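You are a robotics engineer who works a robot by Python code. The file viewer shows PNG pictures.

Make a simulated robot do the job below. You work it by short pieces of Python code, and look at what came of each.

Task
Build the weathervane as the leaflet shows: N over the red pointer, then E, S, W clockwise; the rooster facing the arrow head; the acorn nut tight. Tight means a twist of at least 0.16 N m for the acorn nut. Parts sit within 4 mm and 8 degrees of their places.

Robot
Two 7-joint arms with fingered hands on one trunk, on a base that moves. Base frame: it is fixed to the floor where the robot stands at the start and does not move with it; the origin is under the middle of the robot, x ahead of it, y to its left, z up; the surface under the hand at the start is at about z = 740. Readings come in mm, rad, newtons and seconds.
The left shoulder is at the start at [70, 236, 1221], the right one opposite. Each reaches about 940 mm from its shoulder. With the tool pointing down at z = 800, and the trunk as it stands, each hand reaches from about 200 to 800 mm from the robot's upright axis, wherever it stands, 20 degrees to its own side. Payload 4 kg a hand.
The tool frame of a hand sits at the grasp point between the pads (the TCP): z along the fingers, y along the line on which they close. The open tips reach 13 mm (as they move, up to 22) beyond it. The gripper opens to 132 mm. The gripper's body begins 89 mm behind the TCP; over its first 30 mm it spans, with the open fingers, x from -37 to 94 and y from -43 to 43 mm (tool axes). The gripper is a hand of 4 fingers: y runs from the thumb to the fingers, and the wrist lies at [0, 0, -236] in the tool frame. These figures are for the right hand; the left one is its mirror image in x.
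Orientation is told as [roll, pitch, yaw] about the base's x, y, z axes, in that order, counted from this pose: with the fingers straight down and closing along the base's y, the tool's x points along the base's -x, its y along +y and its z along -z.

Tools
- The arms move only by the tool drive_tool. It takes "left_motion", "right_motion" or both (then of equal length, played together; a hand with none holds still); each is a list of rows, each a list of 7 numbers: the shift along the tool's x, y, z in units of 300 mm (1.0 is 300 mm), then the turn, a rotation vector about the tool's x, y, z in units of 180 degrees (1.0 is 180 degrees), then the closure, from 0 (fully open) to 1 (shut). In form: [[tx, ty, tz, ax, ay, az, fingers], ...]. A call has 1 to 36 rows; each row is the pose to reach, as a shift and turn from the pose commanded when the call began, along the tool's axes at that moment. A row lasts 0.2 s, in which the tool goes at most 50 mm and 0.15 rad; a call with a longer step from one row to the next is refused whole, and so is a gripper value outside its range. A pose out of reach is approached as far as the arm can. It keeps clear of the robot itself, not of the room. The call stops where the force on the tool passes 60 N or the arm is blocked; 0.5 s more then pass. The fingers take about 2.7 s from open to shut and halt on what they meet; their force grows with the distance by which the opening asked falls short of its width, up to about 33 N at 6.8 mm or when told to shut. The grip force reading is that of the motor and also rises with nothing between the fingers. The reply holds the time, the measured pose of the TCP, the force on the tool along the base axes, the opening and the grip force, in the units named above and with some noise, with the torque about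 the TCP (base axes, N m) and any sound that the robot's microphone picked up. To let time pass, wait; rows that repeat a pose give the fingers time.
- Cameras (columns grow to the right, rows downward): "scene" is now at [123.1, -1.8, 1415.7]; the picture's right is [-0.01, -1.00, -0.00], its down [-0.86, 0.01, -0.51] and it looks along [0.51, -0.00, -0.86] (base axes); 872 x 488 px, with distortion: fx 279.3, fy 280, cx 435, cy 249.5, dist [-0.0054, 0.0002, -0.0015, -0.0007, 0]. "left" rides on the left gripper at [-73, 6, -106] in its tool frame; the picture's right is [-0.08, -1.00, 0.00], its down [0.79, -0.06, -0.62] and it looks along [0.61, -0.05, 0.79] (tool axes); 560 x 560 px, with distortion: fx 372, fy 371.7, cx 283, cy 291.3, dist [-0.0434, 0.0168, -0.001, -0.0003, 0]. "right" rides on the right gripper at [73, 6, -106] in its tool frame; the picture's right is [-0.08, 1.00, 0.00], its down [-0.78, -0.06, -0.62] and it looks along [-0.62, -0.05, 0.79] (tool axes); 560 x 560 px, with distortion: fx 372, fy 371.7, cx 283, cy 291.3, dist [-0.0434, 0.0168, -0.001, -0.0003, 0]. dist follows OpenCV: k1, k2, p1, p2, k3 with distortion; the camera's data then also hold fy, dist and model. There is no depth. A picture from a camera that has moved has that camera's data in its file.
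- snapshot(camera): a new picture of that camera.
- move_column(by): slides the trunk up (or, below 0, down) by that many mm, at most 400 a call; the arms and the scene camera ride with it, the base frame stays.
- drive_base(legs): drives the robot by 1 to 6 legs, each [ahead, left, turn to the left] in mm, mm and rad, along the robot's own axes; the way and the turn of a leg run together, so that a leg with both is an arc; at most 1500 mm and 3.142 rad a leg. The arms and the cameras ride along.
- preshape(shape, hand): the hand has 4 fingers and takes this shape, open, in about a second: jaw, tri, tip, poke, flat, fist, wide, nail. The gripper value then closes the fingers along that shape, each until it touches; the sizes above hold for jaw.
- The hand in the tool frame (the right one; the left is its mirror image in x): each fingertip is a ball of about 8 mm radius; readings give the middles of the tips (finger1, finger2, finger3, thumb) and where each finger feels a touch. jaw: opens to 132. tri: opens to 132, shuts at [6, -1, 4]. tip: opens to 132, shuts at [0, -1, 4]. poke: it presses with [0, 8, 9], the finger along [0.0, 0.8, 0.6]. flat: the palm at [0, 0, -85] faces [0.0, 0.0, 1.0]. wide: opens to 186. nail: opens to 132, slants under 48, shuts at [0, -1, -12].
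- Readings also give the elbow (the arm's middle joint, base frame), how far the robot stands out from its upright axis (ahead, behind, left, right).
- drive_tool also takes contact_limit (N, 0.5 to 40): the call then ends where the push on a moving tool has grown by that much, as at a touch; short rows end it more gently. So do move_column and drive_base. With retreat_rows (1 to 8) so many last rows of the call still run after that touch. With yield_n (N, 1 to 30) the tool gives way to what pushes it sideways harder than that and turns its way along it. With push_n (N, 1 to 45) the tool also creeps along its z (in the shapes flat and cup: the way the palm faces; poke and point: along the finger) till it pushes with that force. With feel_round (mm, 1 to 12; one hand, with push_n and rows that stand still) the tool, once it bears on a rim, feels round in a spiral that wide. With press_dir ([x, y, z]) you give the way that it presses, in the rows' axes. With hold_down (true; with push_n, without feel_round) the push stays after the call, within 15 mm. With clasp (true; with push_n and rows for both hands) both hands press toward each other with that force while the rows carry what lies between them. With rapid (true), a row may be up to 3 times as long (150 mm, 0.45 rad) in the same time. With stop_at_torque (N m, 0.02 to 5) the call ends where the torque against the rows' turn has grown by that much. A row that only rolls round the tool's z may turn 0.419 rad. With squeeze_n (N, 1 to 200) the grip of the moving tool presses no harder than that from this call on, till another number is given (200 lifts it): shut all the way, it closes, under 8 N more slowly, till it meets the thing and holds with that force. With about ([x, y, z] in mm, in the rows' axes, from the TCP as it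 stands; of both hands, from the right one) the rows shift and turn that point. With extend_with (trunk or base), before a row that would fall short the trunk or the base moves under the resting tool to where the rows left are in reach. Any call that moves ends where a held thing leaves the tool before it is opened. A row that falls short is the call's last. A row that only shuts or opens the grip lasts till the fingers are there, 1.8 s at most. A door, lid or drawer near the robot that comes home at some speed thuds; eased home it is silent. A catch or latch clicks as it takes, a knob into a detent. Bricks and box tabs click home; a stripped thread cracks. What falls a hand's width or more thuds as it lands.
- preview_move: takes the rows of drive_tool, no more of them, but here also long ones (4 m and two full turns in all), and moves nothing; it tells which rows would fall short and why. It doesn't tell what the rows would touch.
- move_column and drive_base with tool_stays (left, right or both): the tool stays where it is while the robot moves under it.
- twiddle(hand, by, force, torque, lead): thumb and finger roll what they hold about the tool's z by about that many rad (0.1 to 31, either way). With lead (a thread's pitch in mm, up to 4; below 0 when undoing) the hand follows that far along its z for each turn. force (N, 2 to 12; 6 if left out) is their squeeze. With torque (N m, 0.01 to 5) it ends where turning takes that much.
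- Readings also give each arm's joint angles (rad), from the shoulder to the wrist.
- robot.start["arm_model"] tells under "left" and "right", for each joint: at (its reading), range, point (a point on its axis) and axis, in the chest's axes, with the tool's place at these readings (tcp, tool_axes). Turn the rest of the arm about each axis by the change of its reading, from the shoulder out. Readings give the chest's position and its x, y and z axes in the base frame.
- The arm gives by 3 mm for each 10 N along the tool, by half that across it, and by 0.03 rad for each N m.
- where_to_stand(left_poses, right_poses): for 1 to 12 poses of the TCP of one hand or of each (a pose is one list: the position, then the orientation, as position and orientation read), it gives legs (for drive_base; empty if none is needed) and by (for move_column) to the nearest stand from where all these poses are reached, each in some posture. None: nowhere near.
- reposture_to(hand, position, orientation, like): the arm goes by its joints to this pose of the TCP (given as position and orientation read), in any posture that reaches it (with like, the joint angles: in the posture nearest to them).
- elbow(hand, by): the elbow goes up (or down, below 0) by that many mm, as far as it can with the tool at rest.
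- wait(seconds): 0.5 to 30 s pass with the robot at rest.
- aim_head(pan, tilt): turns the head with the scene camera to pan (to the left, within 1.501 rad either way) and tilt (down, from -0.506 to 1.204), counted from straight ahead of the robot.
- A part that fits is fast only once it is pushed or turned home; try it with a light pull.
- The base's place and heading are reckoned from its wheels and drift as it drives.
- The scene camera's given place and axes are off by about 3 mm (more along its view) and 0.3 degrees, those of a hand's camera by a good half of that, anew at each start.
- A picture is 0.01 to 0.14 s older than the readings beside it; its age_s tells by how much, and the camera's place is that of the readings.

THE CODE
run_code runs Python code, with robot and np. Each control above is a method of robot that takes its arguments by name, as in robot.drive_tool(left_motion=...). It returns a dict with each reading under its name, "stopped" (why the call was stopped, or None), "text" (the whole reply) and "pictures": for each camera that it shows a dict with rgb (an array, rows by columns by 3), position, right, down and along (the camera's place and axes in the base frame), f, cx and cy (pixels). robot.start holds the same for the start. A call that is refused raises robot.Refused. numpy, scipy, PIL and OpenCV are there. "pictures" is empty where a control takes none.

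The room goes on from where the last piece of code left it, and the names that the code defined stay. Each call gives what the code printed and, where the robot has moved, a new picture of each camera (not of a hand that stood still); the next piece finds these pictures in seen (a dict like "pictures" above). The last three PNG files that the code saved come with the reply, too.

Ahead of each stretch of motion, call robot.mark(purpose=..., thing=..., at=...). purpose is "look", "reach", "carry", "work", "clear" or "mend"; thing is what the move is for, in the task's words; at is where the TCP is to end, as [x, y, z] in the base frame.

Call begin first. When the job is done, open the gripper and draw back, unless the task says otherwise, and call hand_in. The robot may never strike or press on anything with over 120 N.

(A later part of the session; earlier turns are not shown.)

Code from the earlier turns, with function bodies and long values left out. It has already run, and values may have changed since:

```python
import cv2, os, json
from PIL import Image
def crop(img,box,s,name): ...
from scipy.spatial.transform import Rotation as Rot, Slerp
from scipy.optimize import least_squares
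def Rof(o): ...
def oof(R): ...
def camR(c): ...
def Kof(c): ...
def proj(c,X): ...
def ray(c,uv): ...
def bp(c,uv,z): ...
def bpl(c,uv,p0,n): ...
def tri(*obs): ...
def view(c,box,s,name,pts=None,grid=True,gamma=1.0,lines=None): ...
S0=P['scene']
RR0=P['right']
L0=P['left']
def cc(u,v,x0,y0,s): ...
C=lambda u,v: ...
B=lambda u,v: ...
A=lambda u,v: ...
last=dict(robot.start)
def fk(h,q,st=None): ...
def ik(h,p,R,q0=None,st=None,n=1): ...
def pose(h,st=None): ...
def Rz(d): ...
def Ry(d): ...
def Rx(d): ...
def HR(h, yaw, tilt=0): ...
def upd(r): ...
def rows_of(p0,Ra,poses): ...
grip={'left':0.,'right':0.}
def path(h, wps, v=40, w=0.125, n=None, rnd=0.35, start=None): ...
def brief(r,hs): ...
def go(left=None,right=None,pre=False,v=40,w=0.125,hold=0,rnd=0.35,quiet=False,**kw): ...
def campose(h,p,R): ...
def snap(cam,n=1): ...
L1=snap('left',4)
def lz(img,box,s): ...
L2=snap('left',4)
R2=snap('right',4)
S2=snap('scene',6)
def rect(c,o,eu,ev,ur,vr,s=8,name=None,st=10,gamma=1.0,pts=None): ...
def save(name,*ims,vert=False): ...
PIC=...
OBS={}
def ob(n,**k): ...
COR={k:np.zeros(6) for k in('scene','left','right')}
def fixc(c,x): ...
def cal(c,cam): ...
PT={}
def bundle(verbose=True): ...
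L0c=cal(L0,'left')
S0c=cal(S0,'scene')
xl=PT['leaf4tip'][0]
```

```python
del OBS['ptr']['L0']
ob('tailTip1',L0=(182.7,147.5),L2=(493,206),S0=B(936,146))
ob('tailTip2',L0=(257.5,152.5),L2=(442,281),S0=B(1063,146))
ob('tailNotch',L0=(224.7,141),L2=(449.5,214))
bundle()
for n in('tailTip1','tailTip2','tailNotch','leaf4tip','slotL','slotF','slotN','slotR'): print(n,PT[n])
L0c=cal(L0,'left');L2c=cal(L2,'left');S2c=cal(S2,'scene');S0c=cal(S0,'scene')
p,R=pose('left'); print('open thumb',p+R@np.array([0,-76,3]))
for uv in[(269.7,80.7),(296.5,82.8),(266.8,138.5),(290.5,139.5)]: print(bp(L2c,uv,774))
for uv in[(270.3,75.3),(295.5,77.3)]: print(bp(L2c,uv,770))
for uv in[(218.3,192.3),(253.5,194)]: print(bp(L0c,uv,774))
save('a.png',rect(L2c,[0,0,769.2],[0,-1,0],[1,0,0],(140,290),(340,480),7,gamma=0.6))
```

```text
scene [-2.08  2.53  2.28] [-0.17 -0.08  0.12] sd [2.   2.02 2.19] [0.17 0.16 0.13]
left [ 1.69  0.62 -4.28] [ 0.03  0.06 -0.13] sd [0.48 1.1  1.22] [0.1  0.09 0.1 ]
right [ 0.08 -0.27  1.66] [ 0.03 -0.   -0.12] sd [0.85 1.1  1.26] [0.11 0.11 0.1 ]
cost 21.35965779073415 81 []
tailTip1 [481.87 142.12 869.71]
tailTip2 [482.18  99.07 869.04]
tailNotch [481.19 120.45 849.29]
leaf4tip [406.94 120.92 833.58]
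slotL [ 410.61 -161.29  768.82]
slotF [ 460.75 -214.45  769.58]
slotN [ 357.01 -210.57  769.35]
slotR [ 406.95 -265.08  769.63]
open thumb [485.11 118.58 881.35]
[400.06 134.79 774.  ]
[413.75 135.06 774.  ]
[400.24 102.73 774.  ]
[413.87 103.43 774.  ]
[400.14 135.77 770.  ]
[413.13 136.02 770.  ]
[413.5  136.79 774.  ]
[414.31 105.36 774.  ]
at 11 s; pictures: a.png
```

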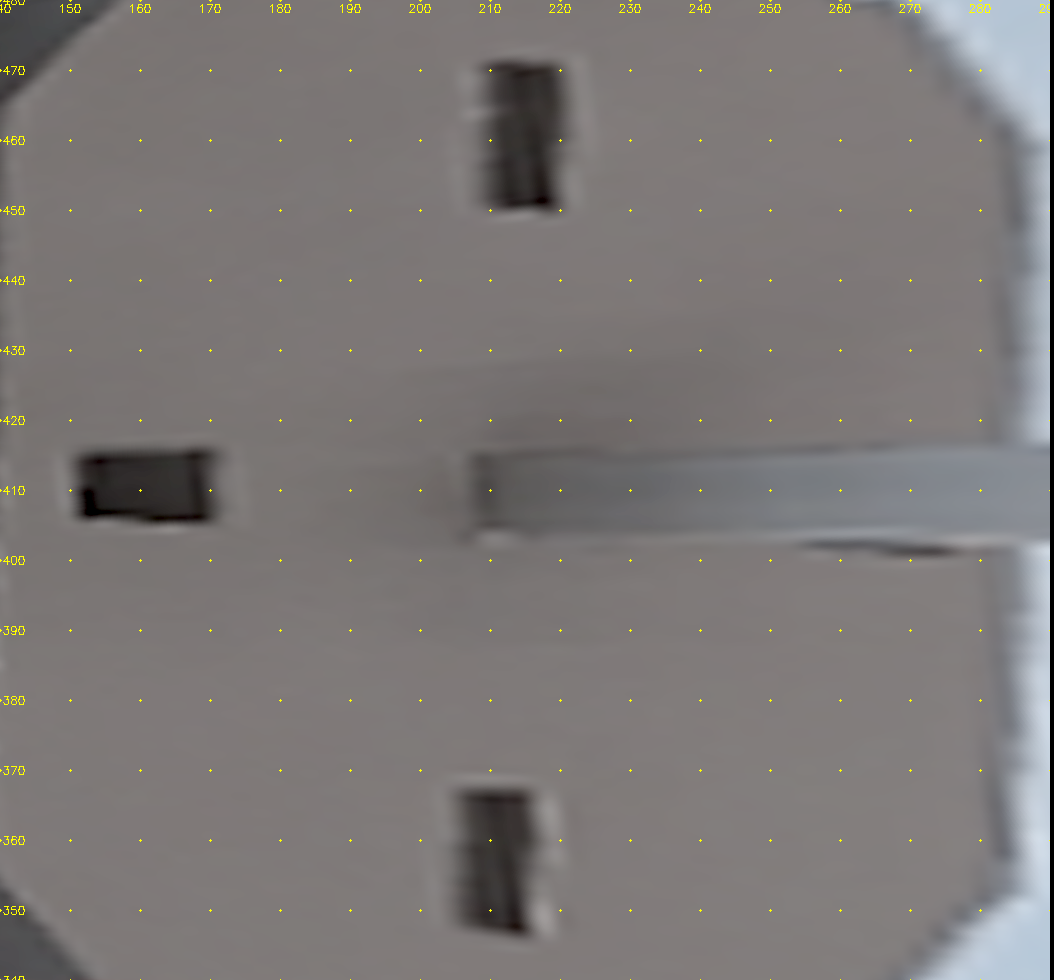

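```python
def shape(h,s):
    r=upd(robot.preshape(shape=s,hand=h)); grip[h]=0.; print(r[h+'_fingertips'],r[h+'_width']); return r
PIN=np.array([0,-1.,4])
def TP(pp,R): return np.array(pp,float)-R@PIN
def pinch(h,st=None):
    st=st or last; p,R=pose(h,st); f=np.array(st[h+'_fingertips']); return p+R@((f[1]+f[3])/2)
def setgrip(h,g,rep=1,quiet=False,**kw):
    r=upd(robot.drive_tool(**{h+'_motion':[[0,0,0,0,0,0,g]]*rep},**kw)); grip[h]=g
    if not quiet: brief(r,[h]); print(r[h+'_fingertips'])
    return r
Rg=HR('left',90,10); g4=np.array([407.0,120.7,806])
robot.mark(purpose='reach',thing='leaf',at=list(TP(g4,Rg)))
shape('left','tip')
setgrip('left',0.6)
r=go(left=[(TP(g4+[0,0,35],Rg),Rg,0.78),(TP(g4,Rg),Rg,0.78)],v=12,contact_limit=5)
print(r['left_fingertips'],pinch('left'))
```

```text
[[-22.7, 94.9, -6.5], [0.2, 73.1, 6.1], [23.6, 101.9, -12.0], [-0.1, -71.9, 4.9]] 131.1
left p [409.2 118.6 884.1] o [-0.11 14.73 90.53] F [-0.4, -0.1, 0.4] T [0.03, 0.02, 0.01] w 52.3 g 0.0 q [ 1.92  0.74 -2.12  2.24 -0.92  0.04 -0.13]
  | left joints allow a turn about the tool's z of: [2.967, -3.142]
[[-23.2, 102.3, -12.0], [-0.4, 34.5, 4.8], [23.5, 98.7, -8.7], [0.1, -36.4, 3.3]]
left p [405.9 121.8 809.9] o [ 0.06 10.14 89.73] F [-0.5, 0.1, 0.1] T [-0.01, 0.01, -0.01] w 27.1 g 0.1 q [ 1.76  0.64 -2.18  2.15 -0.89 -0.1  -0.17]
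  | left joints allow a turn about the tool's z of: [2.967, -3.142]
[[-23.2, 102.5, -11.3], [0.0, 22.4, 4.9], [22.9, 102.2, -11.5], [0.8, -23.9, 4.0]] [406.64 120.62 805.59]
at 18 s; pictures: scene, left
```

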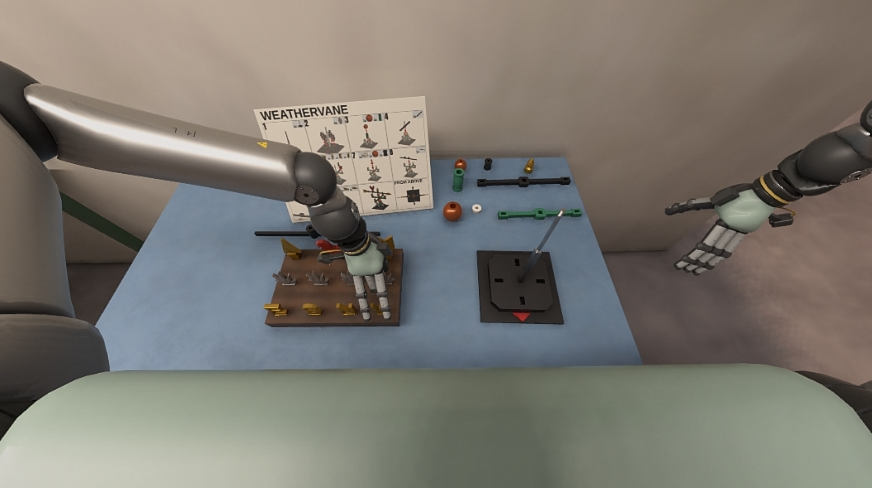

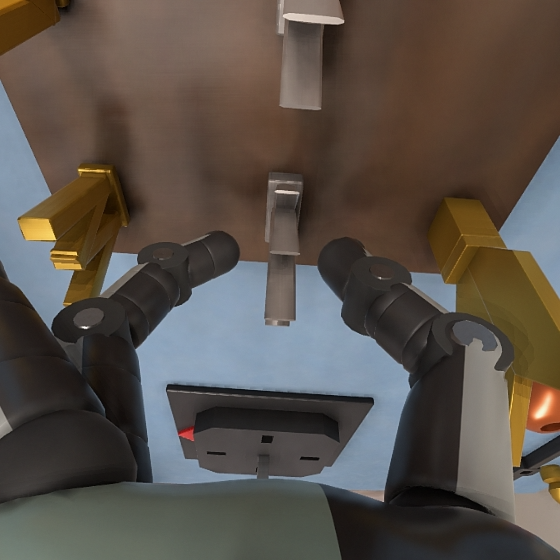

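```python
L3=snap('left',3); PIC['L3']=('left',L3)
save('a.png',view(L3,(200,160,370,335),6,None))
view(L3,(160,375,385,480),6,'b.png',gamma=0.6)
r=setgrip('left',1.0,rep=2)
print(pinch('left'))
```

```text
left p [405.5 121.5 809.7] o [ 0.06 10.03 89.73] F [-1.1, 0.2, 0.0] T [-0.01, 0.07, -0.02] w 4.1 g 32.7 q [ 1.76  0.63 -2.18  2.14 -0.89 -0.1  -0.17]
  | left_touch: [-, [-0.9, 6.3, 5.6], -, [0.3, -4.8, 3.0]]
  | left joints allow a turn about the tool's z of: [2.967, -3.142]
[[-23.5, 87.5, -2.2], [0.1, 9.4, 5.4], [23.5, 89.1, -2.2], [-0.2, -10.6, 3.1]]
[406.09 120.81 805.51]
at 20 s; pictures: scene, left, a.png, b.png
```

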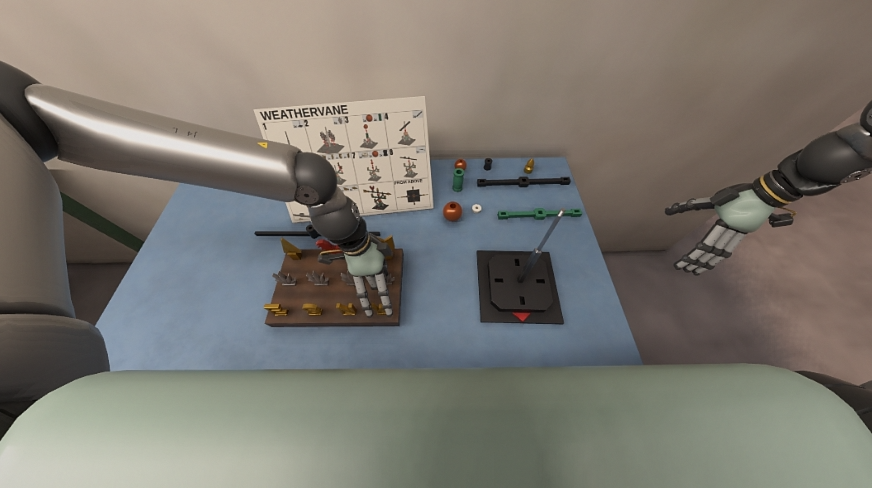

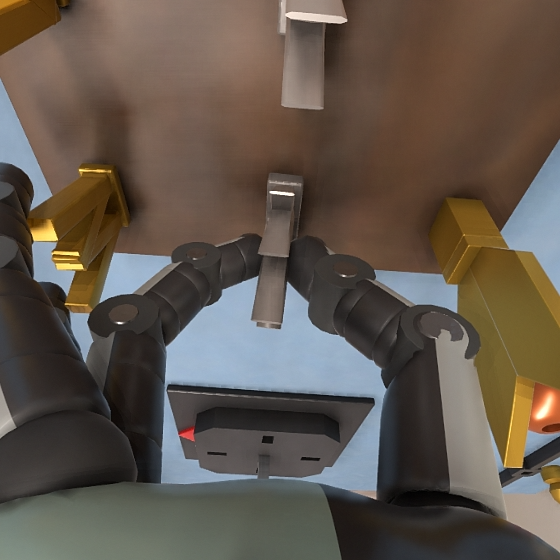

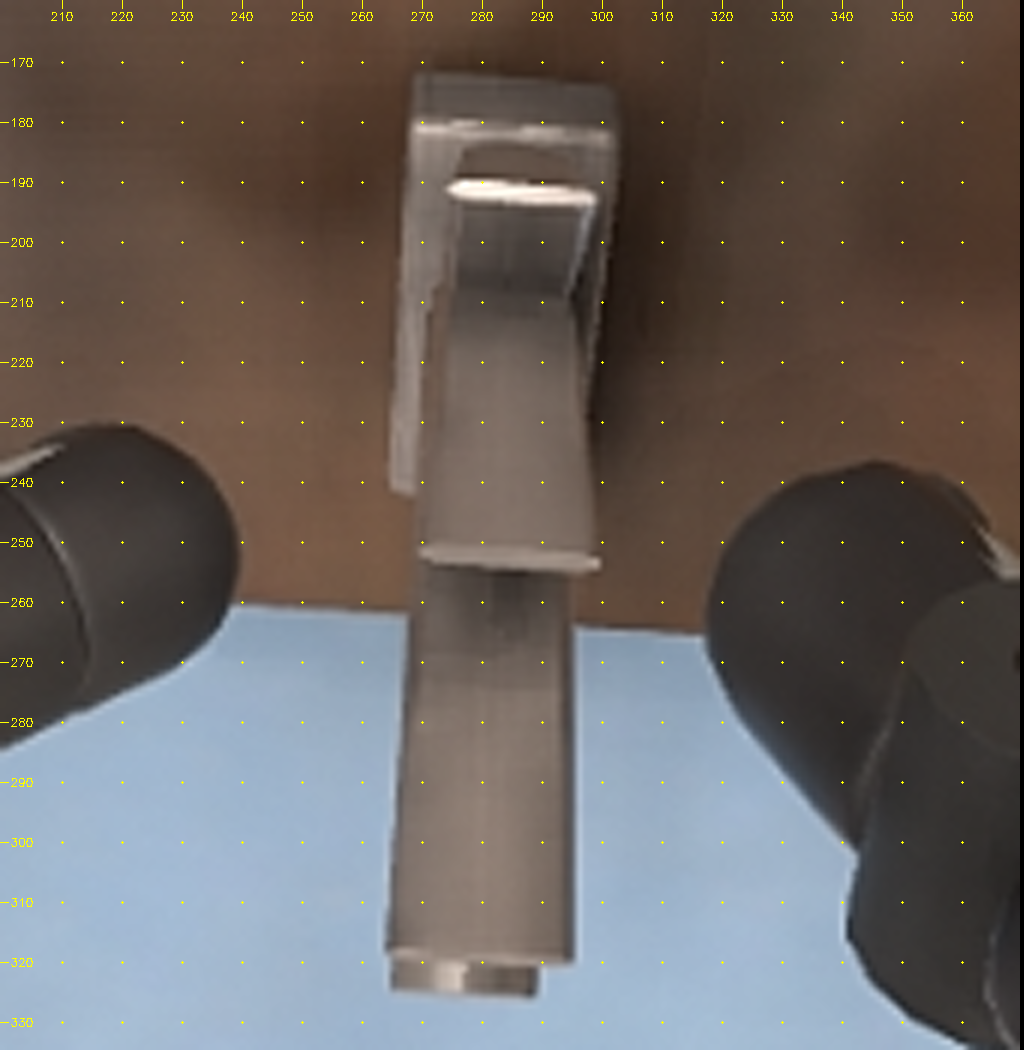

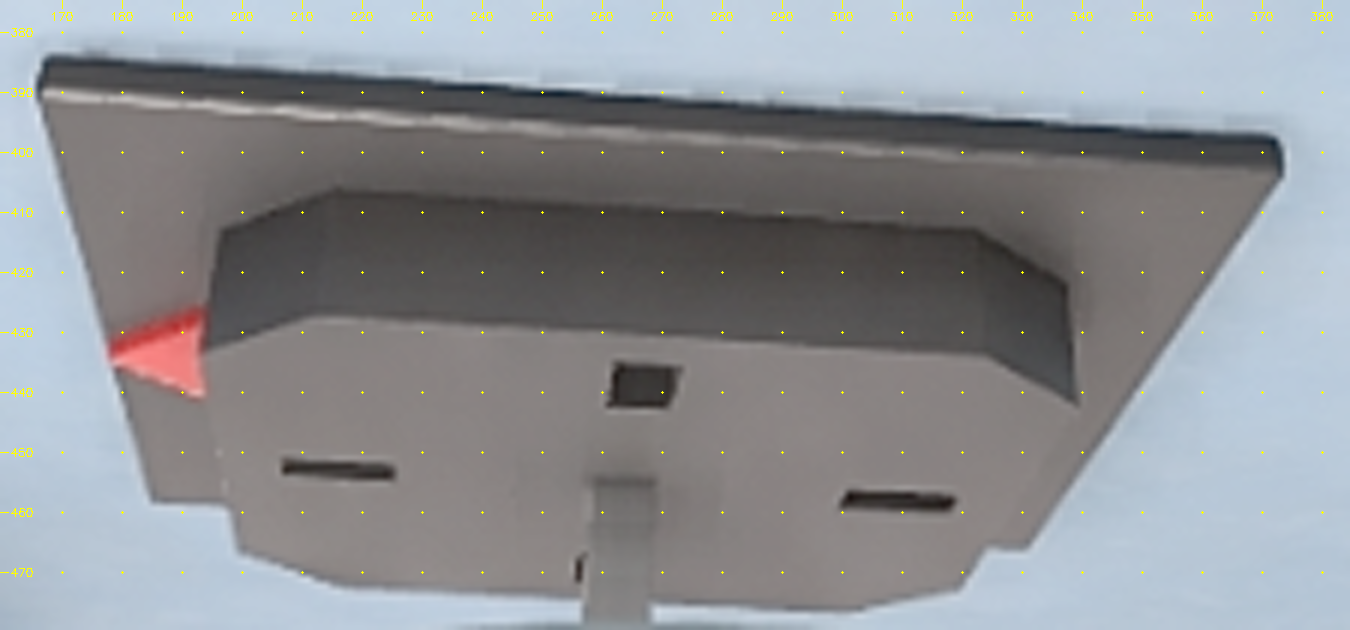

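```python
L3b=snap('left',3); st3=dict(last)
p,R=pose('left')
Rh=Rz(-1.9)@R
tgt=np.array([410.6,-161.0,769.3+36+36])
robot.mark(purpose='carry',thing='leaf',at=list(TP(tgt,Rh)))
r=go(left=[(p+[0,0,30],R,1)],v=10,quiet=True); brief(r,['left'])
r=go(left=[(p+[0,-25,55],R,1),(TP(tgt+[0,25,15],Rh),Rh,1),(TP(tgt,Rh),Rh,1)],v=35)
L4=snap('left',3);R4=snap('right',3);PIC['L4']=('left',L4);PIC['R4']=('right',R4)
print(last['left_fingertips'])
save('a.png',view(L4,(230,90,340,340),5,None,gamma=0.7),view(L3b,(230,90,340,340),5,None,gamma=0.7))
view(R4,(330,300,450,460),7,'b.png',gamma=0.7)
```

```text
left p [405.8 120.6 839.9] o [ 0.11 10.14 89.5 ] F [-0.9, -0.1, -0.3] T [0.03, -0.03, -0.04] w 4.1 g 33.3 q [ 1.83  0.65 -2.16  2.19 -0.92 -0.05 -0.13]
  | left_touch: [-, [0.3, 6.4, 4.3], -, [0.2, -3.6, 2.9]]
  | left joints allow a turn about the tool's z of: [2.967, -3.142]
left p [ 411.7 -158.9  846.1] o [ 0.06 10.08 87.89] F [0.1, 0.2, 0.3] T [-0.01, 0.01, 0.0] w 4.1 g 32.7 q [ 1.73 -0.13 -1.95  1.64 -0.99  0.1   0.18]
  | left_touch: [-, [0.4, 6.0, 4.5], -, [-0.4, -3.5, 3.2]]
  | left joints allow a turn about the tool's z of: [2.618, -2.967]
[[-22.9, 78.2, 3.3], [0.1, 9.4, 5.4], [22.7, 78.4, 4.7], [-0.2, -10.6, 3.1]]
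at 25 s; pictures: scene, left, a.png, b.png
```

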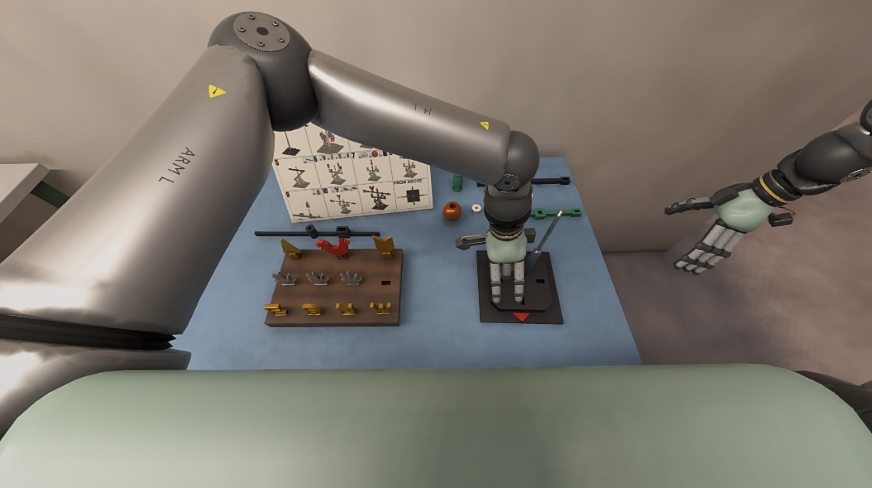

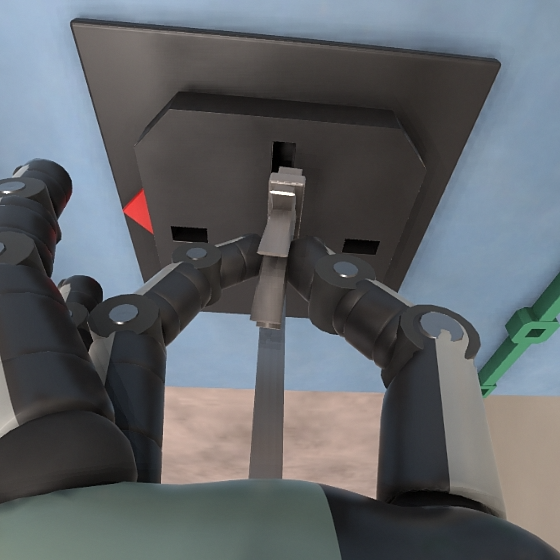

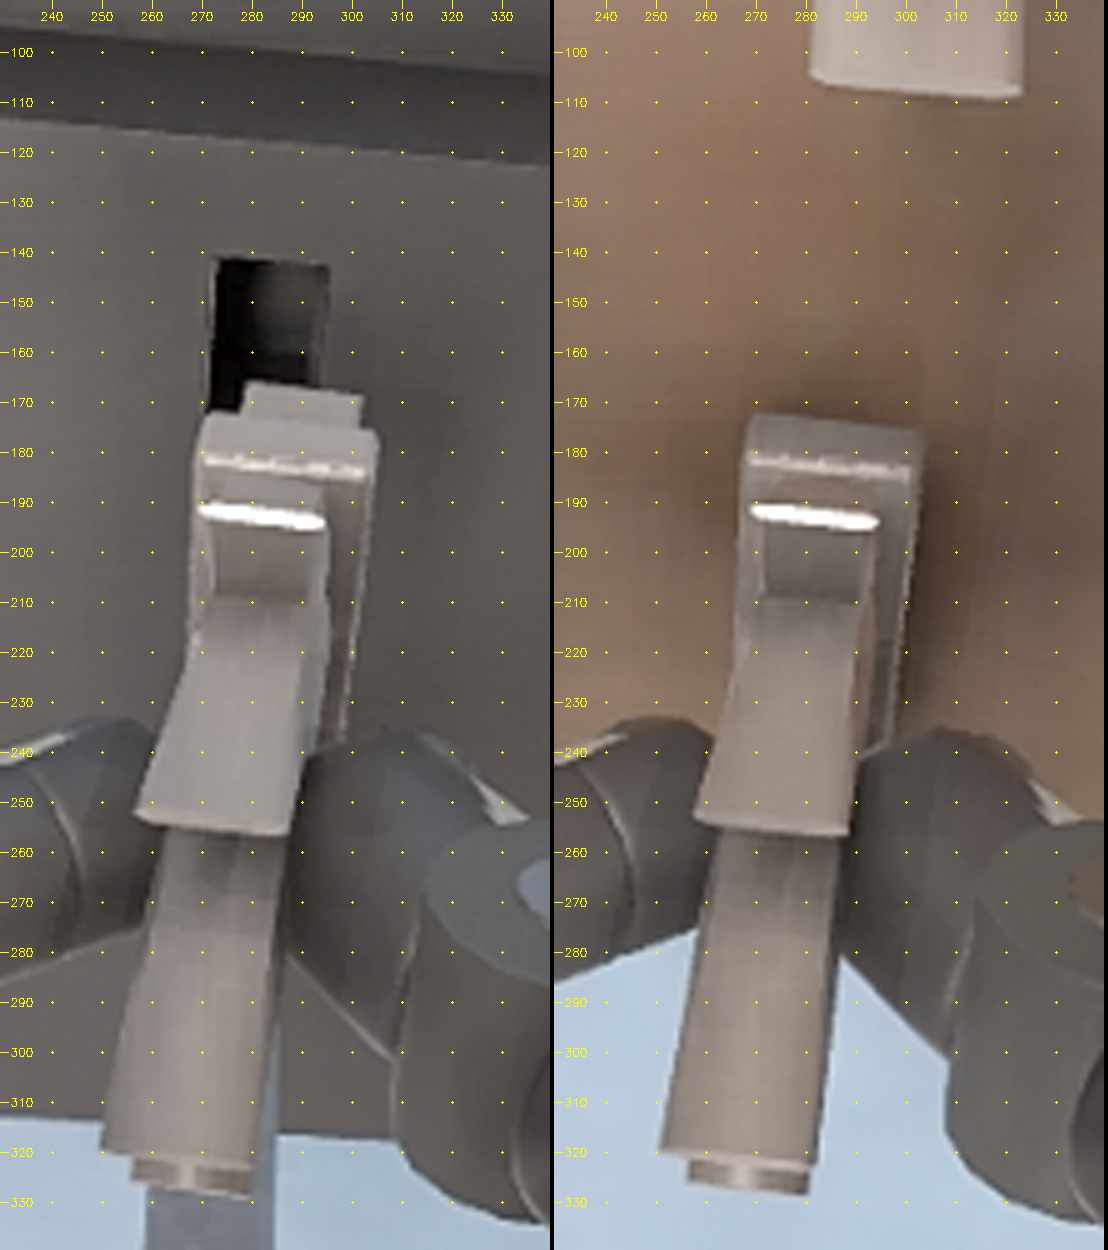

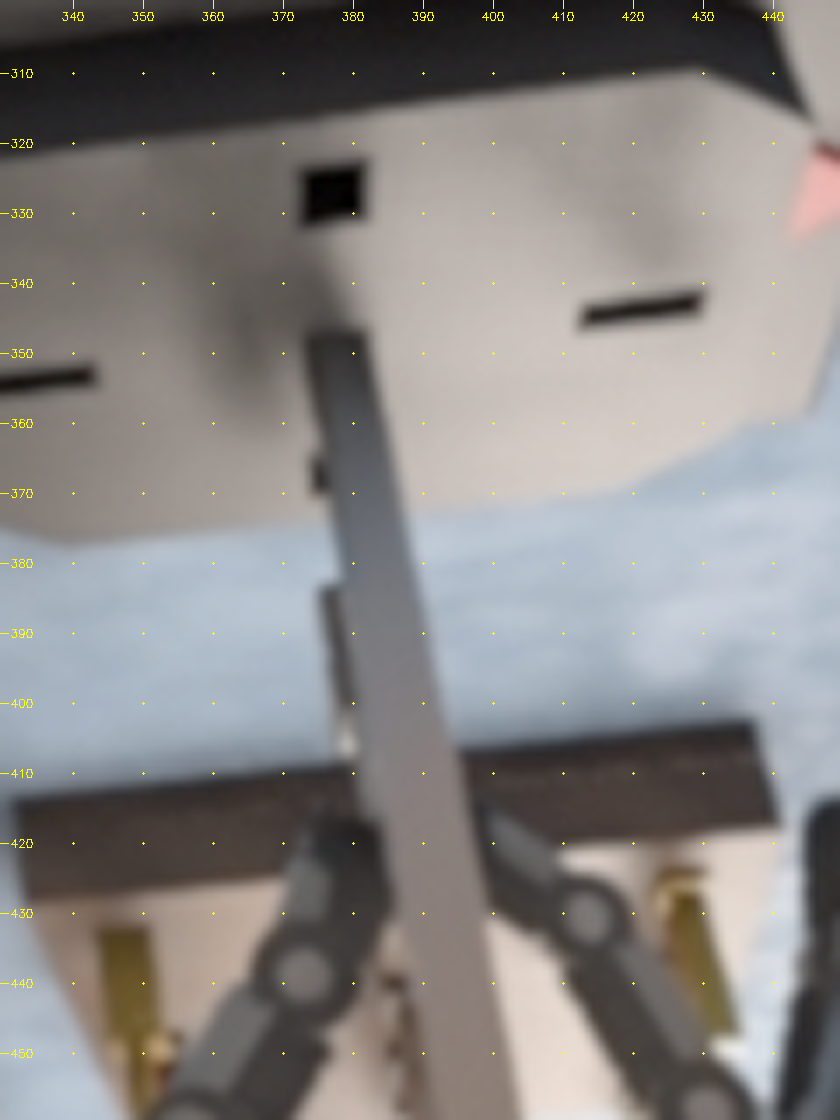

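```python
def blob(c,uv,r=(14,14),frac=0.5):
    g=c['rgb'].astype(float).mean(2); u,v=int(round(uv[0])),int(round(uv[1]))
    w=g[v-r[1]:v+r[1]+1,u-r[0]:u+r[0]+1]
    bg=np.median(np.r_[w[0],w[-1],w[:,0],w[:,-1]]); lo=np.percentile(w,3)
    m=np.clip(((bg-w)/(bg-lo)-0.2)/0.3,0,1)
    n,lab=cv2.connectedComponents((m>0).astype(np.uint8)); m=m*(lab==lab[r[1],r[0]])
    V,U=np.mgrid[-r[1]:r[1]+1,-r[0]:r[0]+1]
    return (u+(m*U).sum()/m.sum(),v+(m*V).sum()/m.sum())
ob('slotL',L3=(266.9,438.9));ob('slotN',L3=(216.1,452.8));ob('slotF',L3=(309.3,458.1));ob('ptr',L3=(177.7,434.3))
ob('pNL',L3=(166.3,390));ob('pFL',L3=(373.3,403.7));ob('pNR',L3=(185,458.3));ob('pFR',L3=(331,466));ob('oLn',L3=(212.5,427.3));ob('oLf',L3=(324.5,433.7));ob('oFl',L3=(339.3,442.5))
ob('leaf4tip',L3=(279.7,319.3))
ob('l4sb',L2=(282.9,76.3),L3=(285.7,172.7));ob('l4lo',L2=(284,83),L3=(286.8,191.5));ob('l4up',L2=(281.7,122),L3=(284.6,252.8),L0=(206.6,224.5));ob('l4far',L2=(275.6,192.7),L3=(277,325),L0=(252.7,227.5))
print(blob(L4,(189,234),(26,13)),blob(L4,(361,247),(26,13)))
ob('slotN',L4=blob(L4,(189,234),(26,13)));ob('slotF',L4=blob(L4,(361,247),(26,13)))
save('a.png',view(L4,(60,5,200,250),4,None,gamma=0.6),view(L4,(380,45,520,260),4,None,gamma=0.6))
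bundle()
for n in('l4sb','l4lo','l4up','leaf4tip','l4far','slotL','slotF','slotN','slotR'): print(n,PT[n])
L4c=cal(L4,'left')
print(bp(L4c,(272.2,141),769.3),bp(L4c,(295.6,142.7),769.3))
print('empty rack slot',bp(cal(snap('scene',3),'scene'),blob(snap('scene',3),(385,283),(8,5)),770))
```

```text
(np.float64(189.163836441269), np.float64(233.87546271897298)) (np.float64(360.19994201953216), np.float64(246.26310449167437))
scene [-2.29  2.45  0.67] [-0.15 -0.11  0.1 ] sd [2.02 2.   2.04] [0.16 0.16 0.13]
left [ 1.31  1.11 -6.06] [ 0.02  0.02 -0.18] sd [0.44 1.04 1.1 ] [0.09 0.08 0.08]
right [0.09 0.1  1.03] [ 0.   -0.01 -0.1 ] sd [0.82 1.06 1.19] [0.1 0.1 0.1]
cost 31.793632939966407 117 [('leaf4tip', 'S0', array([-0.1,  1. ]))]
l4sb [406.43 138.6  774.26]
l4lo [406.63 145.6  798.02]
l4up [406.63 140.41 822.79]
leaf4tip [406.65 121.74 833.72]
l4far [406.63 103.27 822.32]
slotL [ 410.86 -161.15  769.19]
slotF [ 461.13 -213.87  769.83]
slotN [ 357.07 -210.09  769.6 ]
slotR [ 407.05 -264.87  770.09]
[ 406.27 -149.7   769.3 ] [ 417.65 -149.99  769.3 ]
empty rack slot [407.53 122.79 770.  ]
at 25 s; pictures: a.png
```

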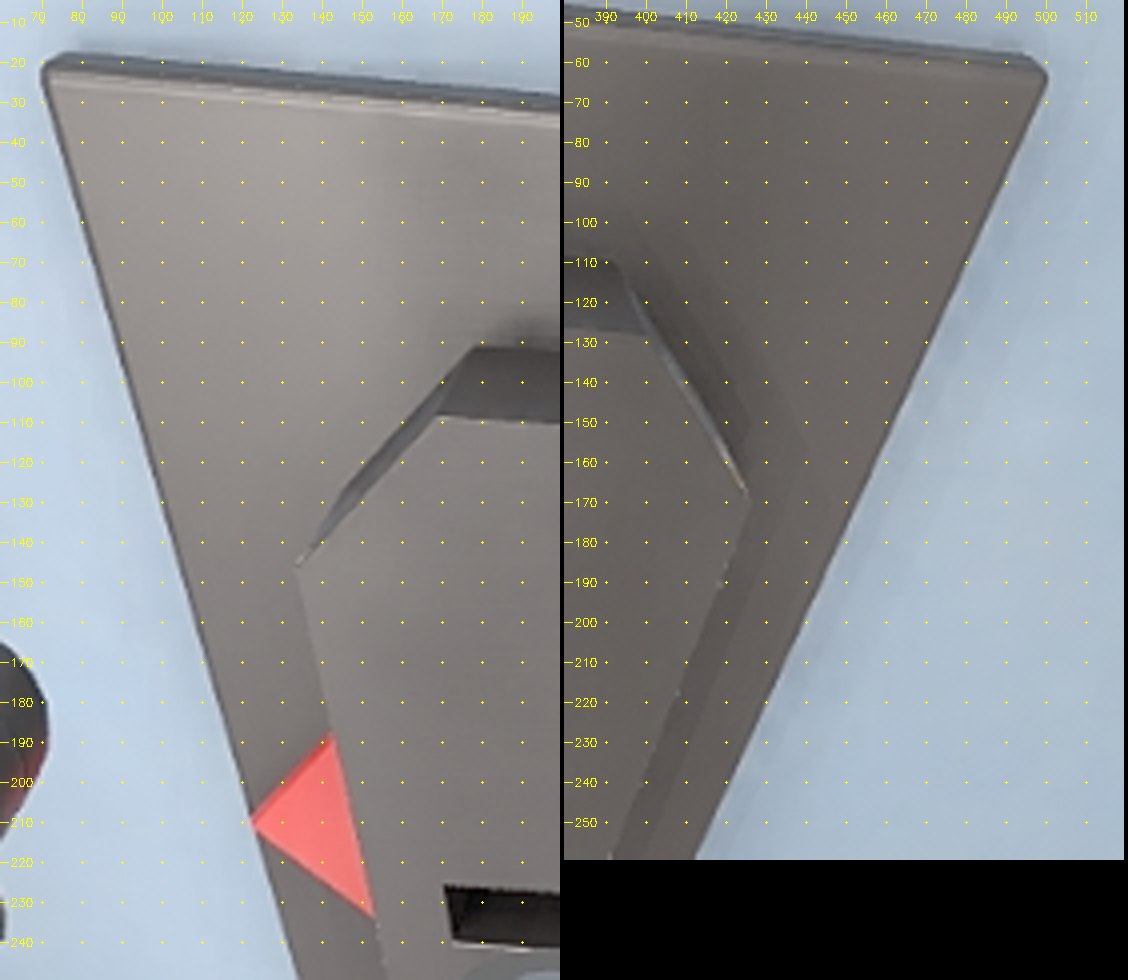

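```python
ob('pNL',L4=(70.7,23.3));ob('pFL',L4=(500.2,64));ob('oLn',L4=(168.7,108));ob('oLf',L4=(399.5,127.5));ob('oFl',L4=(426,169.5));ob('ptr',L4=(122,210))
ob('oNl',L4=(134,146),L3=(193.3,433.7),L2=(200.3,343.3))
def fixc(c,x):
    R=camR(c); d=dict(c); Rn=R@Rot.from_rotvec(x[3:6]).as_matrix()
    d['position']=c['position']+R@x[:3]; d['right'],d['down'],d['along']=Rn.T
    if len(x)>6: d['f']=c['f']*(1+x[6]); d['fy']=c['fy']*(1+x[6])
    return d
for k in COR: COR[k]=np.r_[COR[k][:6],0]
CONS=[]
def bundle(verbose=True):
    names=[n for n in OBS if len(OBS[n])>=2]; cams=['scene','left','right']
    pics=[k for k in PIC if any(k in OBS[n] for n in names)]
    X0=[tri(*[(cal(PIC[k][1],PIC[k][0]),np.array(uv)) for k,uv in OBS[n].items()])[0] for n in names]
    npic=len(pics); o=21+6*npic
    x0=np.r_[np.concatenate([COR[k] for k in cams]),np.zeros(6*npic),np.ravel(X0)]
    sg={'scene':np.r_[2.5,2.5,6,.005,.005,.005,.005],'left':np.r_[1.5,1.5,4,.003,.003,.003,.005],'right':np.r_[1.5,1.5,4,.003,.003,.003,.005]}
    sp=np.r_[.25,.25,.25,.001,.001,.001]
    idx={k:[(i,OBS[n][k]) for i,n in enumerate(names) if k in OBS[n]] for k in pics}
    def f(x,det=False):
        X=x[o:].reshape(-1,3); res=[];D=[]
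        for j,k in enumerate(pics):
            cam,c=PIC[k]; i=cams.index(cam); e=x[21+6*j:27+6*j]
            cc_=fixc(c,x[7*i:7*i+7]+np.r_[e,0]); ii=[a for a,b in idx[k]]
            d=proj(cc_,X[ii])-np.array([b for a,b in idx[k]]); res.append(d.ravel()/0.5)
            if det: D+=[(names[a],k,np.round(dd,1)) for a,dd in zip(ii,d) if np.linalg.norm(dd)>1.0]
            res.append(e/sp)
        for i,k in enumerate(cams): res.append(x[7*i:7*i+7]/sg[k])
        for grp in CONS:
            z=np.array([X[names.index(n),2] for n in grp if n in names]); res.append((z-z.mean())/0.2)
        return D if det else np.concatenate(res)
    r=least_squares(f,x0,loss='soft_l1',f_scale=2,x_scale='jac',max_nfev=25)
    for i,k in enumerate(cams): COR[k]=r.x[7*i:7*i+7]
    for n,X in zip(names,r.x[o:].reshape(-1,3)): PT[n]=X
    if verbose:
        cov=np.linalg.inv(r.jac.T@r.jac); sd=np.sqrt(np.diag(cov))
        for i,k in enumerate(cams): print(k,COR[k][:3],np.degrees(COR[k][3:6]),round(COR[k][6]*100,2),'sd',sd[7*i:7*i+3],np.degrees(sd[7*i+3:7*i+6]),round(sd[7*i+6]*100,2))
        print('cost',r.cost,len(r.fun)-len(r.x),f(r.x,True))
CONS.append(['slotL','slotR','slotN','slotF','oLn','oLf','oRn','oRf','oFr','oFl','oNl']);CONS.append(['pNL','pFR','pNR','pFL']);CONS.append(['gHub','gL','gR'])
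import time;t=time.time();bundle();print(time.time()-t)
for n in('l4sb','l4lo','l4up','leaf4tip','l4far','slotL','slotF','slotN','slotR','pNL','gHub'): print(n,PT[n])
L4c=cal(L4,'left');L3c=cal(L3,'left')
print(bp(L4c,(272.2,141),PT['slotL'][2]),bp(L4c,(295.6,142.7),PT['slotL'][2]))
p3=np.array([405.9,121.8,809.9]);R3=Rof(np.radians([0.06,10.14,89.73]))
for c in(L3,L3c): print(proj(c,[p3+R3@np.array([0,22.4,4.9]),p3+R3@np.array([0.5,-23.9,4.0])]))
```

```text
scene [-2.45  2.45  1.57] [-0.15 -0.1   0.12] -0.05 sd [2.04 1.99 3.45] [0.16 0.16 0.12] 0.43
left [ 1.23  1.23 -6.32] [ 0.01  0.03 -0.18] 0.18 sd [0.45 1.08 1.2 ] [0.08 0.08 0.07] 0.24
right [ 0.48  0.07 -0.26] [-0.01 -0.03 -0.08] 0.42 sd [0.8  1.07 1.96] [0.1  0.1  0.09] 0.36
cost 35.00538256956999 150 [('leaf4tip', 'S0', array([-0.1,  1.1]))]
4.695041656494141
l4sb [406.39 138.47 774.37]
l4lo [406.59 145.51 798.16]
l4up [406.58 140.35 822.96]
leaf4tip [406.6  121.7  833.91]
l4far [406.58 103.24 822.53]
slotL [ 410.87 -160.57  769.69]
slotF [ 461.16 -214.13  769.78]
slotN [ 357.2  -210.22  769.73]
slotR [ 407.05 -264.23  769.75]
pNL [ 314.04 -110.01  747.1 ]
gHub [ 635.2  -314.46  755.22]
[ 406.25 -149.7   769.69] [ 417.62 -150.    769.69]
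[[218.98 258.09]
 [349.05 269.05]]
[[218.38 256.09]
 [342.74 266.99]]
at 25 s; pictures: none, as the robot has not moved
```

```python
zb=PT['slotL'][2]
oc=np.mean([PT[n] for n in('oLn','oLf','oRn','oRf')],0); print(oc)
dv=(PT['oLf']-PT['oLn'])+(PT['oRf']-PT['oRn']); print(np.degrees(np.arctan2(dv[1],dv[0])), np.degrees(np.arctan2(*(PT['pFL']-PT['pNL'])[[1,0]])))
BY=-1.9
ex=Rz(BY)[:,0];ey=Rz(BY)[:,1]
rect(L4c,oc,ex,ey,(-80,80),(-20,80),8,'a.png',gamma=0.6,st=5)
# leaf model: a along width, n thickness, z up; origin shoulder bottom centre
o4=np.array([406.6,121.8,770.])
LM={k:PT[n]-o4 for k,n in dict(sb='l4sb',lo='l4lo',up='l4up',tip='leaf4tip',far='l4far').items()}
print(LM)
def fitpose(c,M,UV,p0,Rp,sig):
    M=np.array(M,float);UV=np.array(UV,float)
    def f(x):
        R=Rp@Rot.from_rotvec(x[3:]).as_matrix()
        return np.r_[((proj(c,p0+Rp@x[:3]+M@R.T)-UV)/0.5).ravel(),x/np.array(sig)]
    r=least_squares(f,np.zeros(6)); x=r.x
    return p0+Rp@x[:3],Rp@Rot.from_rotvec(x[3:]).as_matrix(),x,r.fun[:-6].reshape(-1,2)*0.5
def inhand(st,p,R):
    a,Ra=pose(h_,st); return Ra.T@(p-a),Ra.T@R
h_='left'
ph,Rh_=inhand(st3,o4,np.eye(3)); a,Ra=pose('left')
p0=a+Ra@ph;Rp=Ra@Rh_
uv=dict(sb=(287.5,173.6),lo=(282,192.8),up=(271.8,254.5),tip=(265.2,321),far=(268,328))
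pl,Rl,x,res=fitpose(L4c,[LM[k] for k in uv],[uv[k] for k in uv],p0,Rp,[3,1,1,.02,.2,.2])
print(pl,Rot.from_matrix(Rl).as_euler('xyz',degrees=True),x[:3],np.degrees(x[3:]),res)
for L in(14,16,18,20):
    for w in (9,10): print(L,w,proj(L4c,pl+np.array([[-4.5,w,-L],[4.5,w,-L]])@Rl.T).ravel())
```

```text
[ 409.11 -212.54  769.71]
-2.1419508441357196 -1.977873579307669
{'sb': array([-0.21, 16.67,  4.37]), 'lo': array([-0.01, 23.71, 28.16]), 'up': array([-0.02, 18.55, 52.96]), 'tip': array([ 0.  , -0.1 , 63.91]), 'far': array([ -0.02, -18.56,  52.53])}
[ 413.88 -158.12  808.78] [-0.02 -5.27 -1.14] [1.05 0.59 2.38] [ 0.07 -5.27  0.69] [[-0.18  0.52]
 [ 0.12 -0.  ]
 [-0.01 -0.15]
 [-0.09  0.39]
 [ 0.14 -0.89]]
14 9 [280.63 166.68 301.06 169.  ]
14 10 [280.76 164.6  301.28 166.92]
16 9 [281.15 164.37 301.4  166.67]
16 10 [281.28 162.3  301.62 164.6 ]
18 9 [281.65 162.1  301.74 164.37]
18 10 [281.78 160.04 301.96 162.31]
20 9 [282.15 159.87 302.07 162.12]
20 10 [282.28 157.81 302.29 160.07]
at 25 s; pictures: a.png
```

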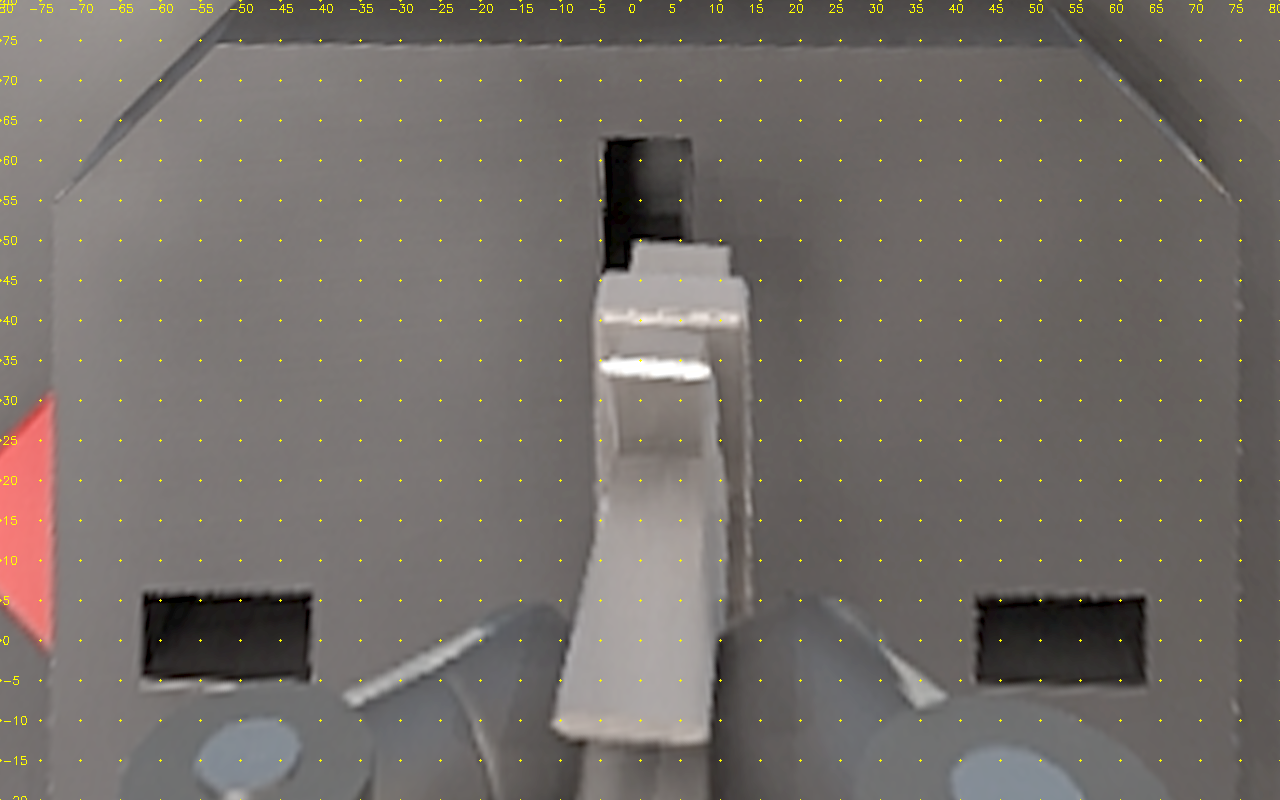

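```python
def hand_for(h,pobj,Robj,pdes,Rdes,st=None):
    a,Ra=pose(h,st); D=Rdes@Robj.T
    return pdes+D@(a-pobj),D@Ra
def box_lines(c,p,R,hx,hy,z):
    return proj(c,p+np.array([[-hx,-hy,z],[hx,-hy,z],[hx,hy,z],[-hx,hy,z],[-hx,-hy,z]])@R.T)
tabp=pl+Rl@np.array([0,0,-13.]); 
sl=oc+0.9*ex+52.3*ey
a,Ra=hand_for('left',tabp,Rl,sl+[0,0,3],Rz(-2.0)); print(a,np.degrees(oof(Ra)))
h_='left'; tab_in=inhand(last,tabp,Rl)
robot.mark(purpose='carry',thing='leaf',at=list(a-[0,0,20]))
r=go(left=[(a,Ra,1)],v=10,w=0.04,contact_limit=3)
L5=snap('left',3);L5c=cal(L5,'left');R5=snap('right',3)
a,Ra=pose('left'); tp=a+Ra@tab_in[0]; TR=Ra@tab_in[1]; print(tp,sl)
save('a.png',view(L5,(250,150,330,260),10,None,gamma=0.6),view(L5,(250,150,330,260),10,None,gamma=0.6,lines=[box_lines(L5c,sl,Rz(-2),5.5,10.5,0),box_lines(L5c,tp,TR,5,10,0)]))
```

```text
[ 412.99 -161.18  823.07] [ 5.41 10.11 87.97]
left p [ 412.7 -161.6  822.1] o [ 5.44  9.91 87.83] F [-0.2, -0.3, -0.4] T [-0.02, -0.03, -0.01] w 4.2 g 33.0 q [ 1.67 -0.15 -1.98  1.52 -0.97  0.19  0.09]
  | left_touch: [-, [-0.4, 5.1, 4.8], -, [0.4, -4.5, 3.5]]
  | left joints allow a turn about the tool's z of: [2.443, -3.142]
[ 411.43 -160.54  771.74] [ 411.74 -160.3   769.71]
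at 26 s; pictures: scene, left, a.png
```

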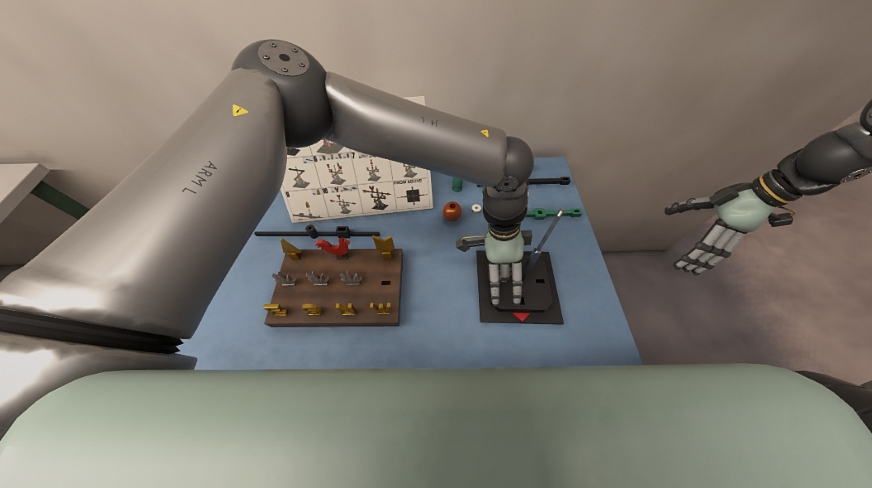

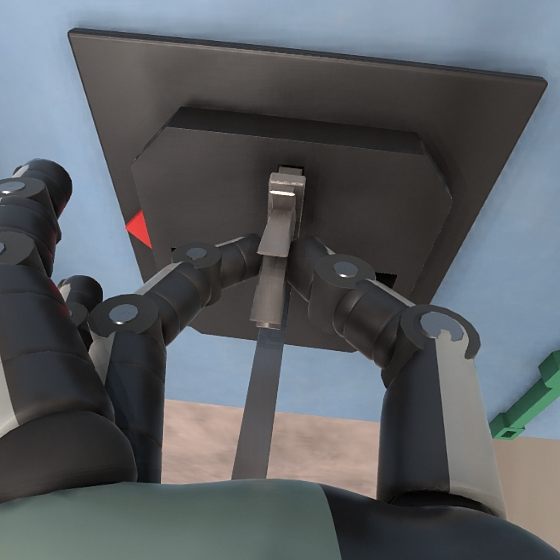

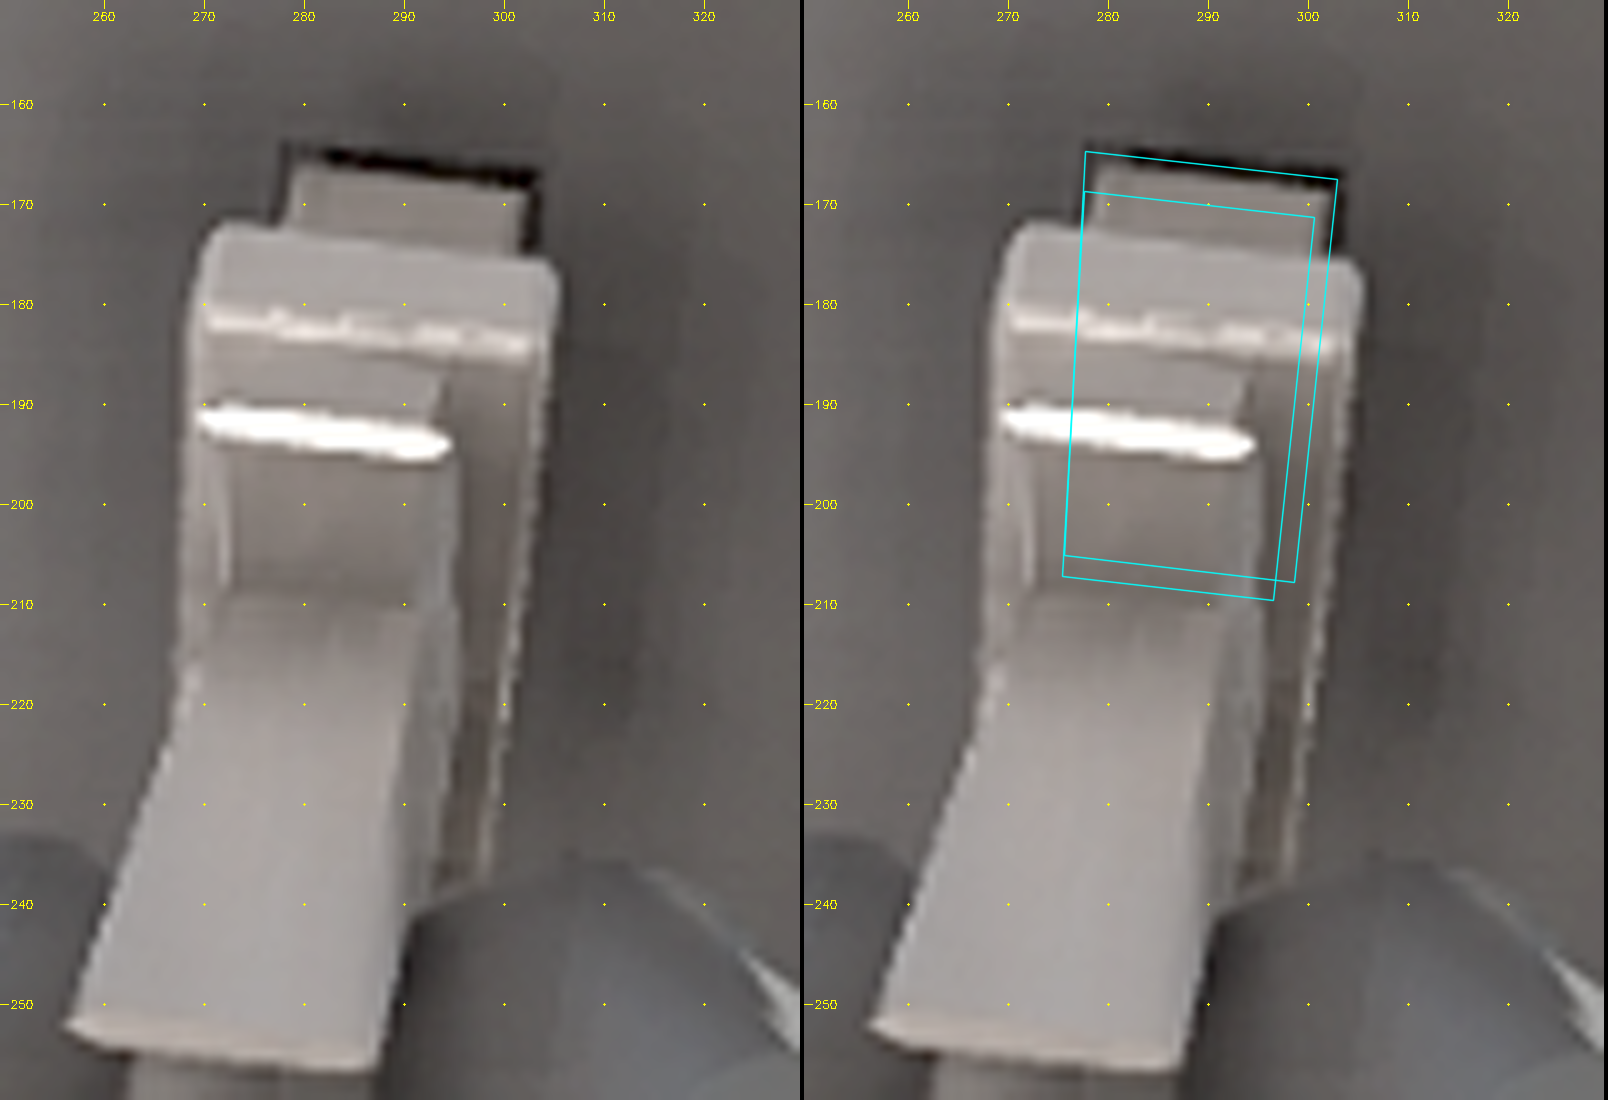

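```python
def nudge(h,d,v=3,R=None,**kw):
    p,Ra=pose(h); return go(**{h:[(p+np.array(d,float),Ra if R is None else R,grip[h])]},v=v,**kw)
r=nudge('left',[0,0,-22],v=3,contact_limit=8)
```

```text
left p [ 411.2 -160.9  806. ] o [ 5.44 10.03 87.83] F [1.2, -0.7, 0.3] T [0.0, -0.04, 0.02] w 4.5 g 33.3 q [ 1.65 -0.16 -2.01  1.5  -0.94  0.18  0.08]
STOPPED stopped in row 9 (left hand): the force on the tool changed by as much as was asked; the commanded pose now lies on the row's line, as far along as the tool got
  | left_touch: [-, [0.2, 5.7, 4.1], -, [-0.2, -4.6, 3.3]]
  | left joints allow a turn about the tool's z of: [2.269, -3.142]
  | stopped in row 9 (left hand): the force on the tool changed by as much as was asked; the commanded pose now lies on the row's line, as far along as the tool got
at 28 s; pictures: scene, left
```

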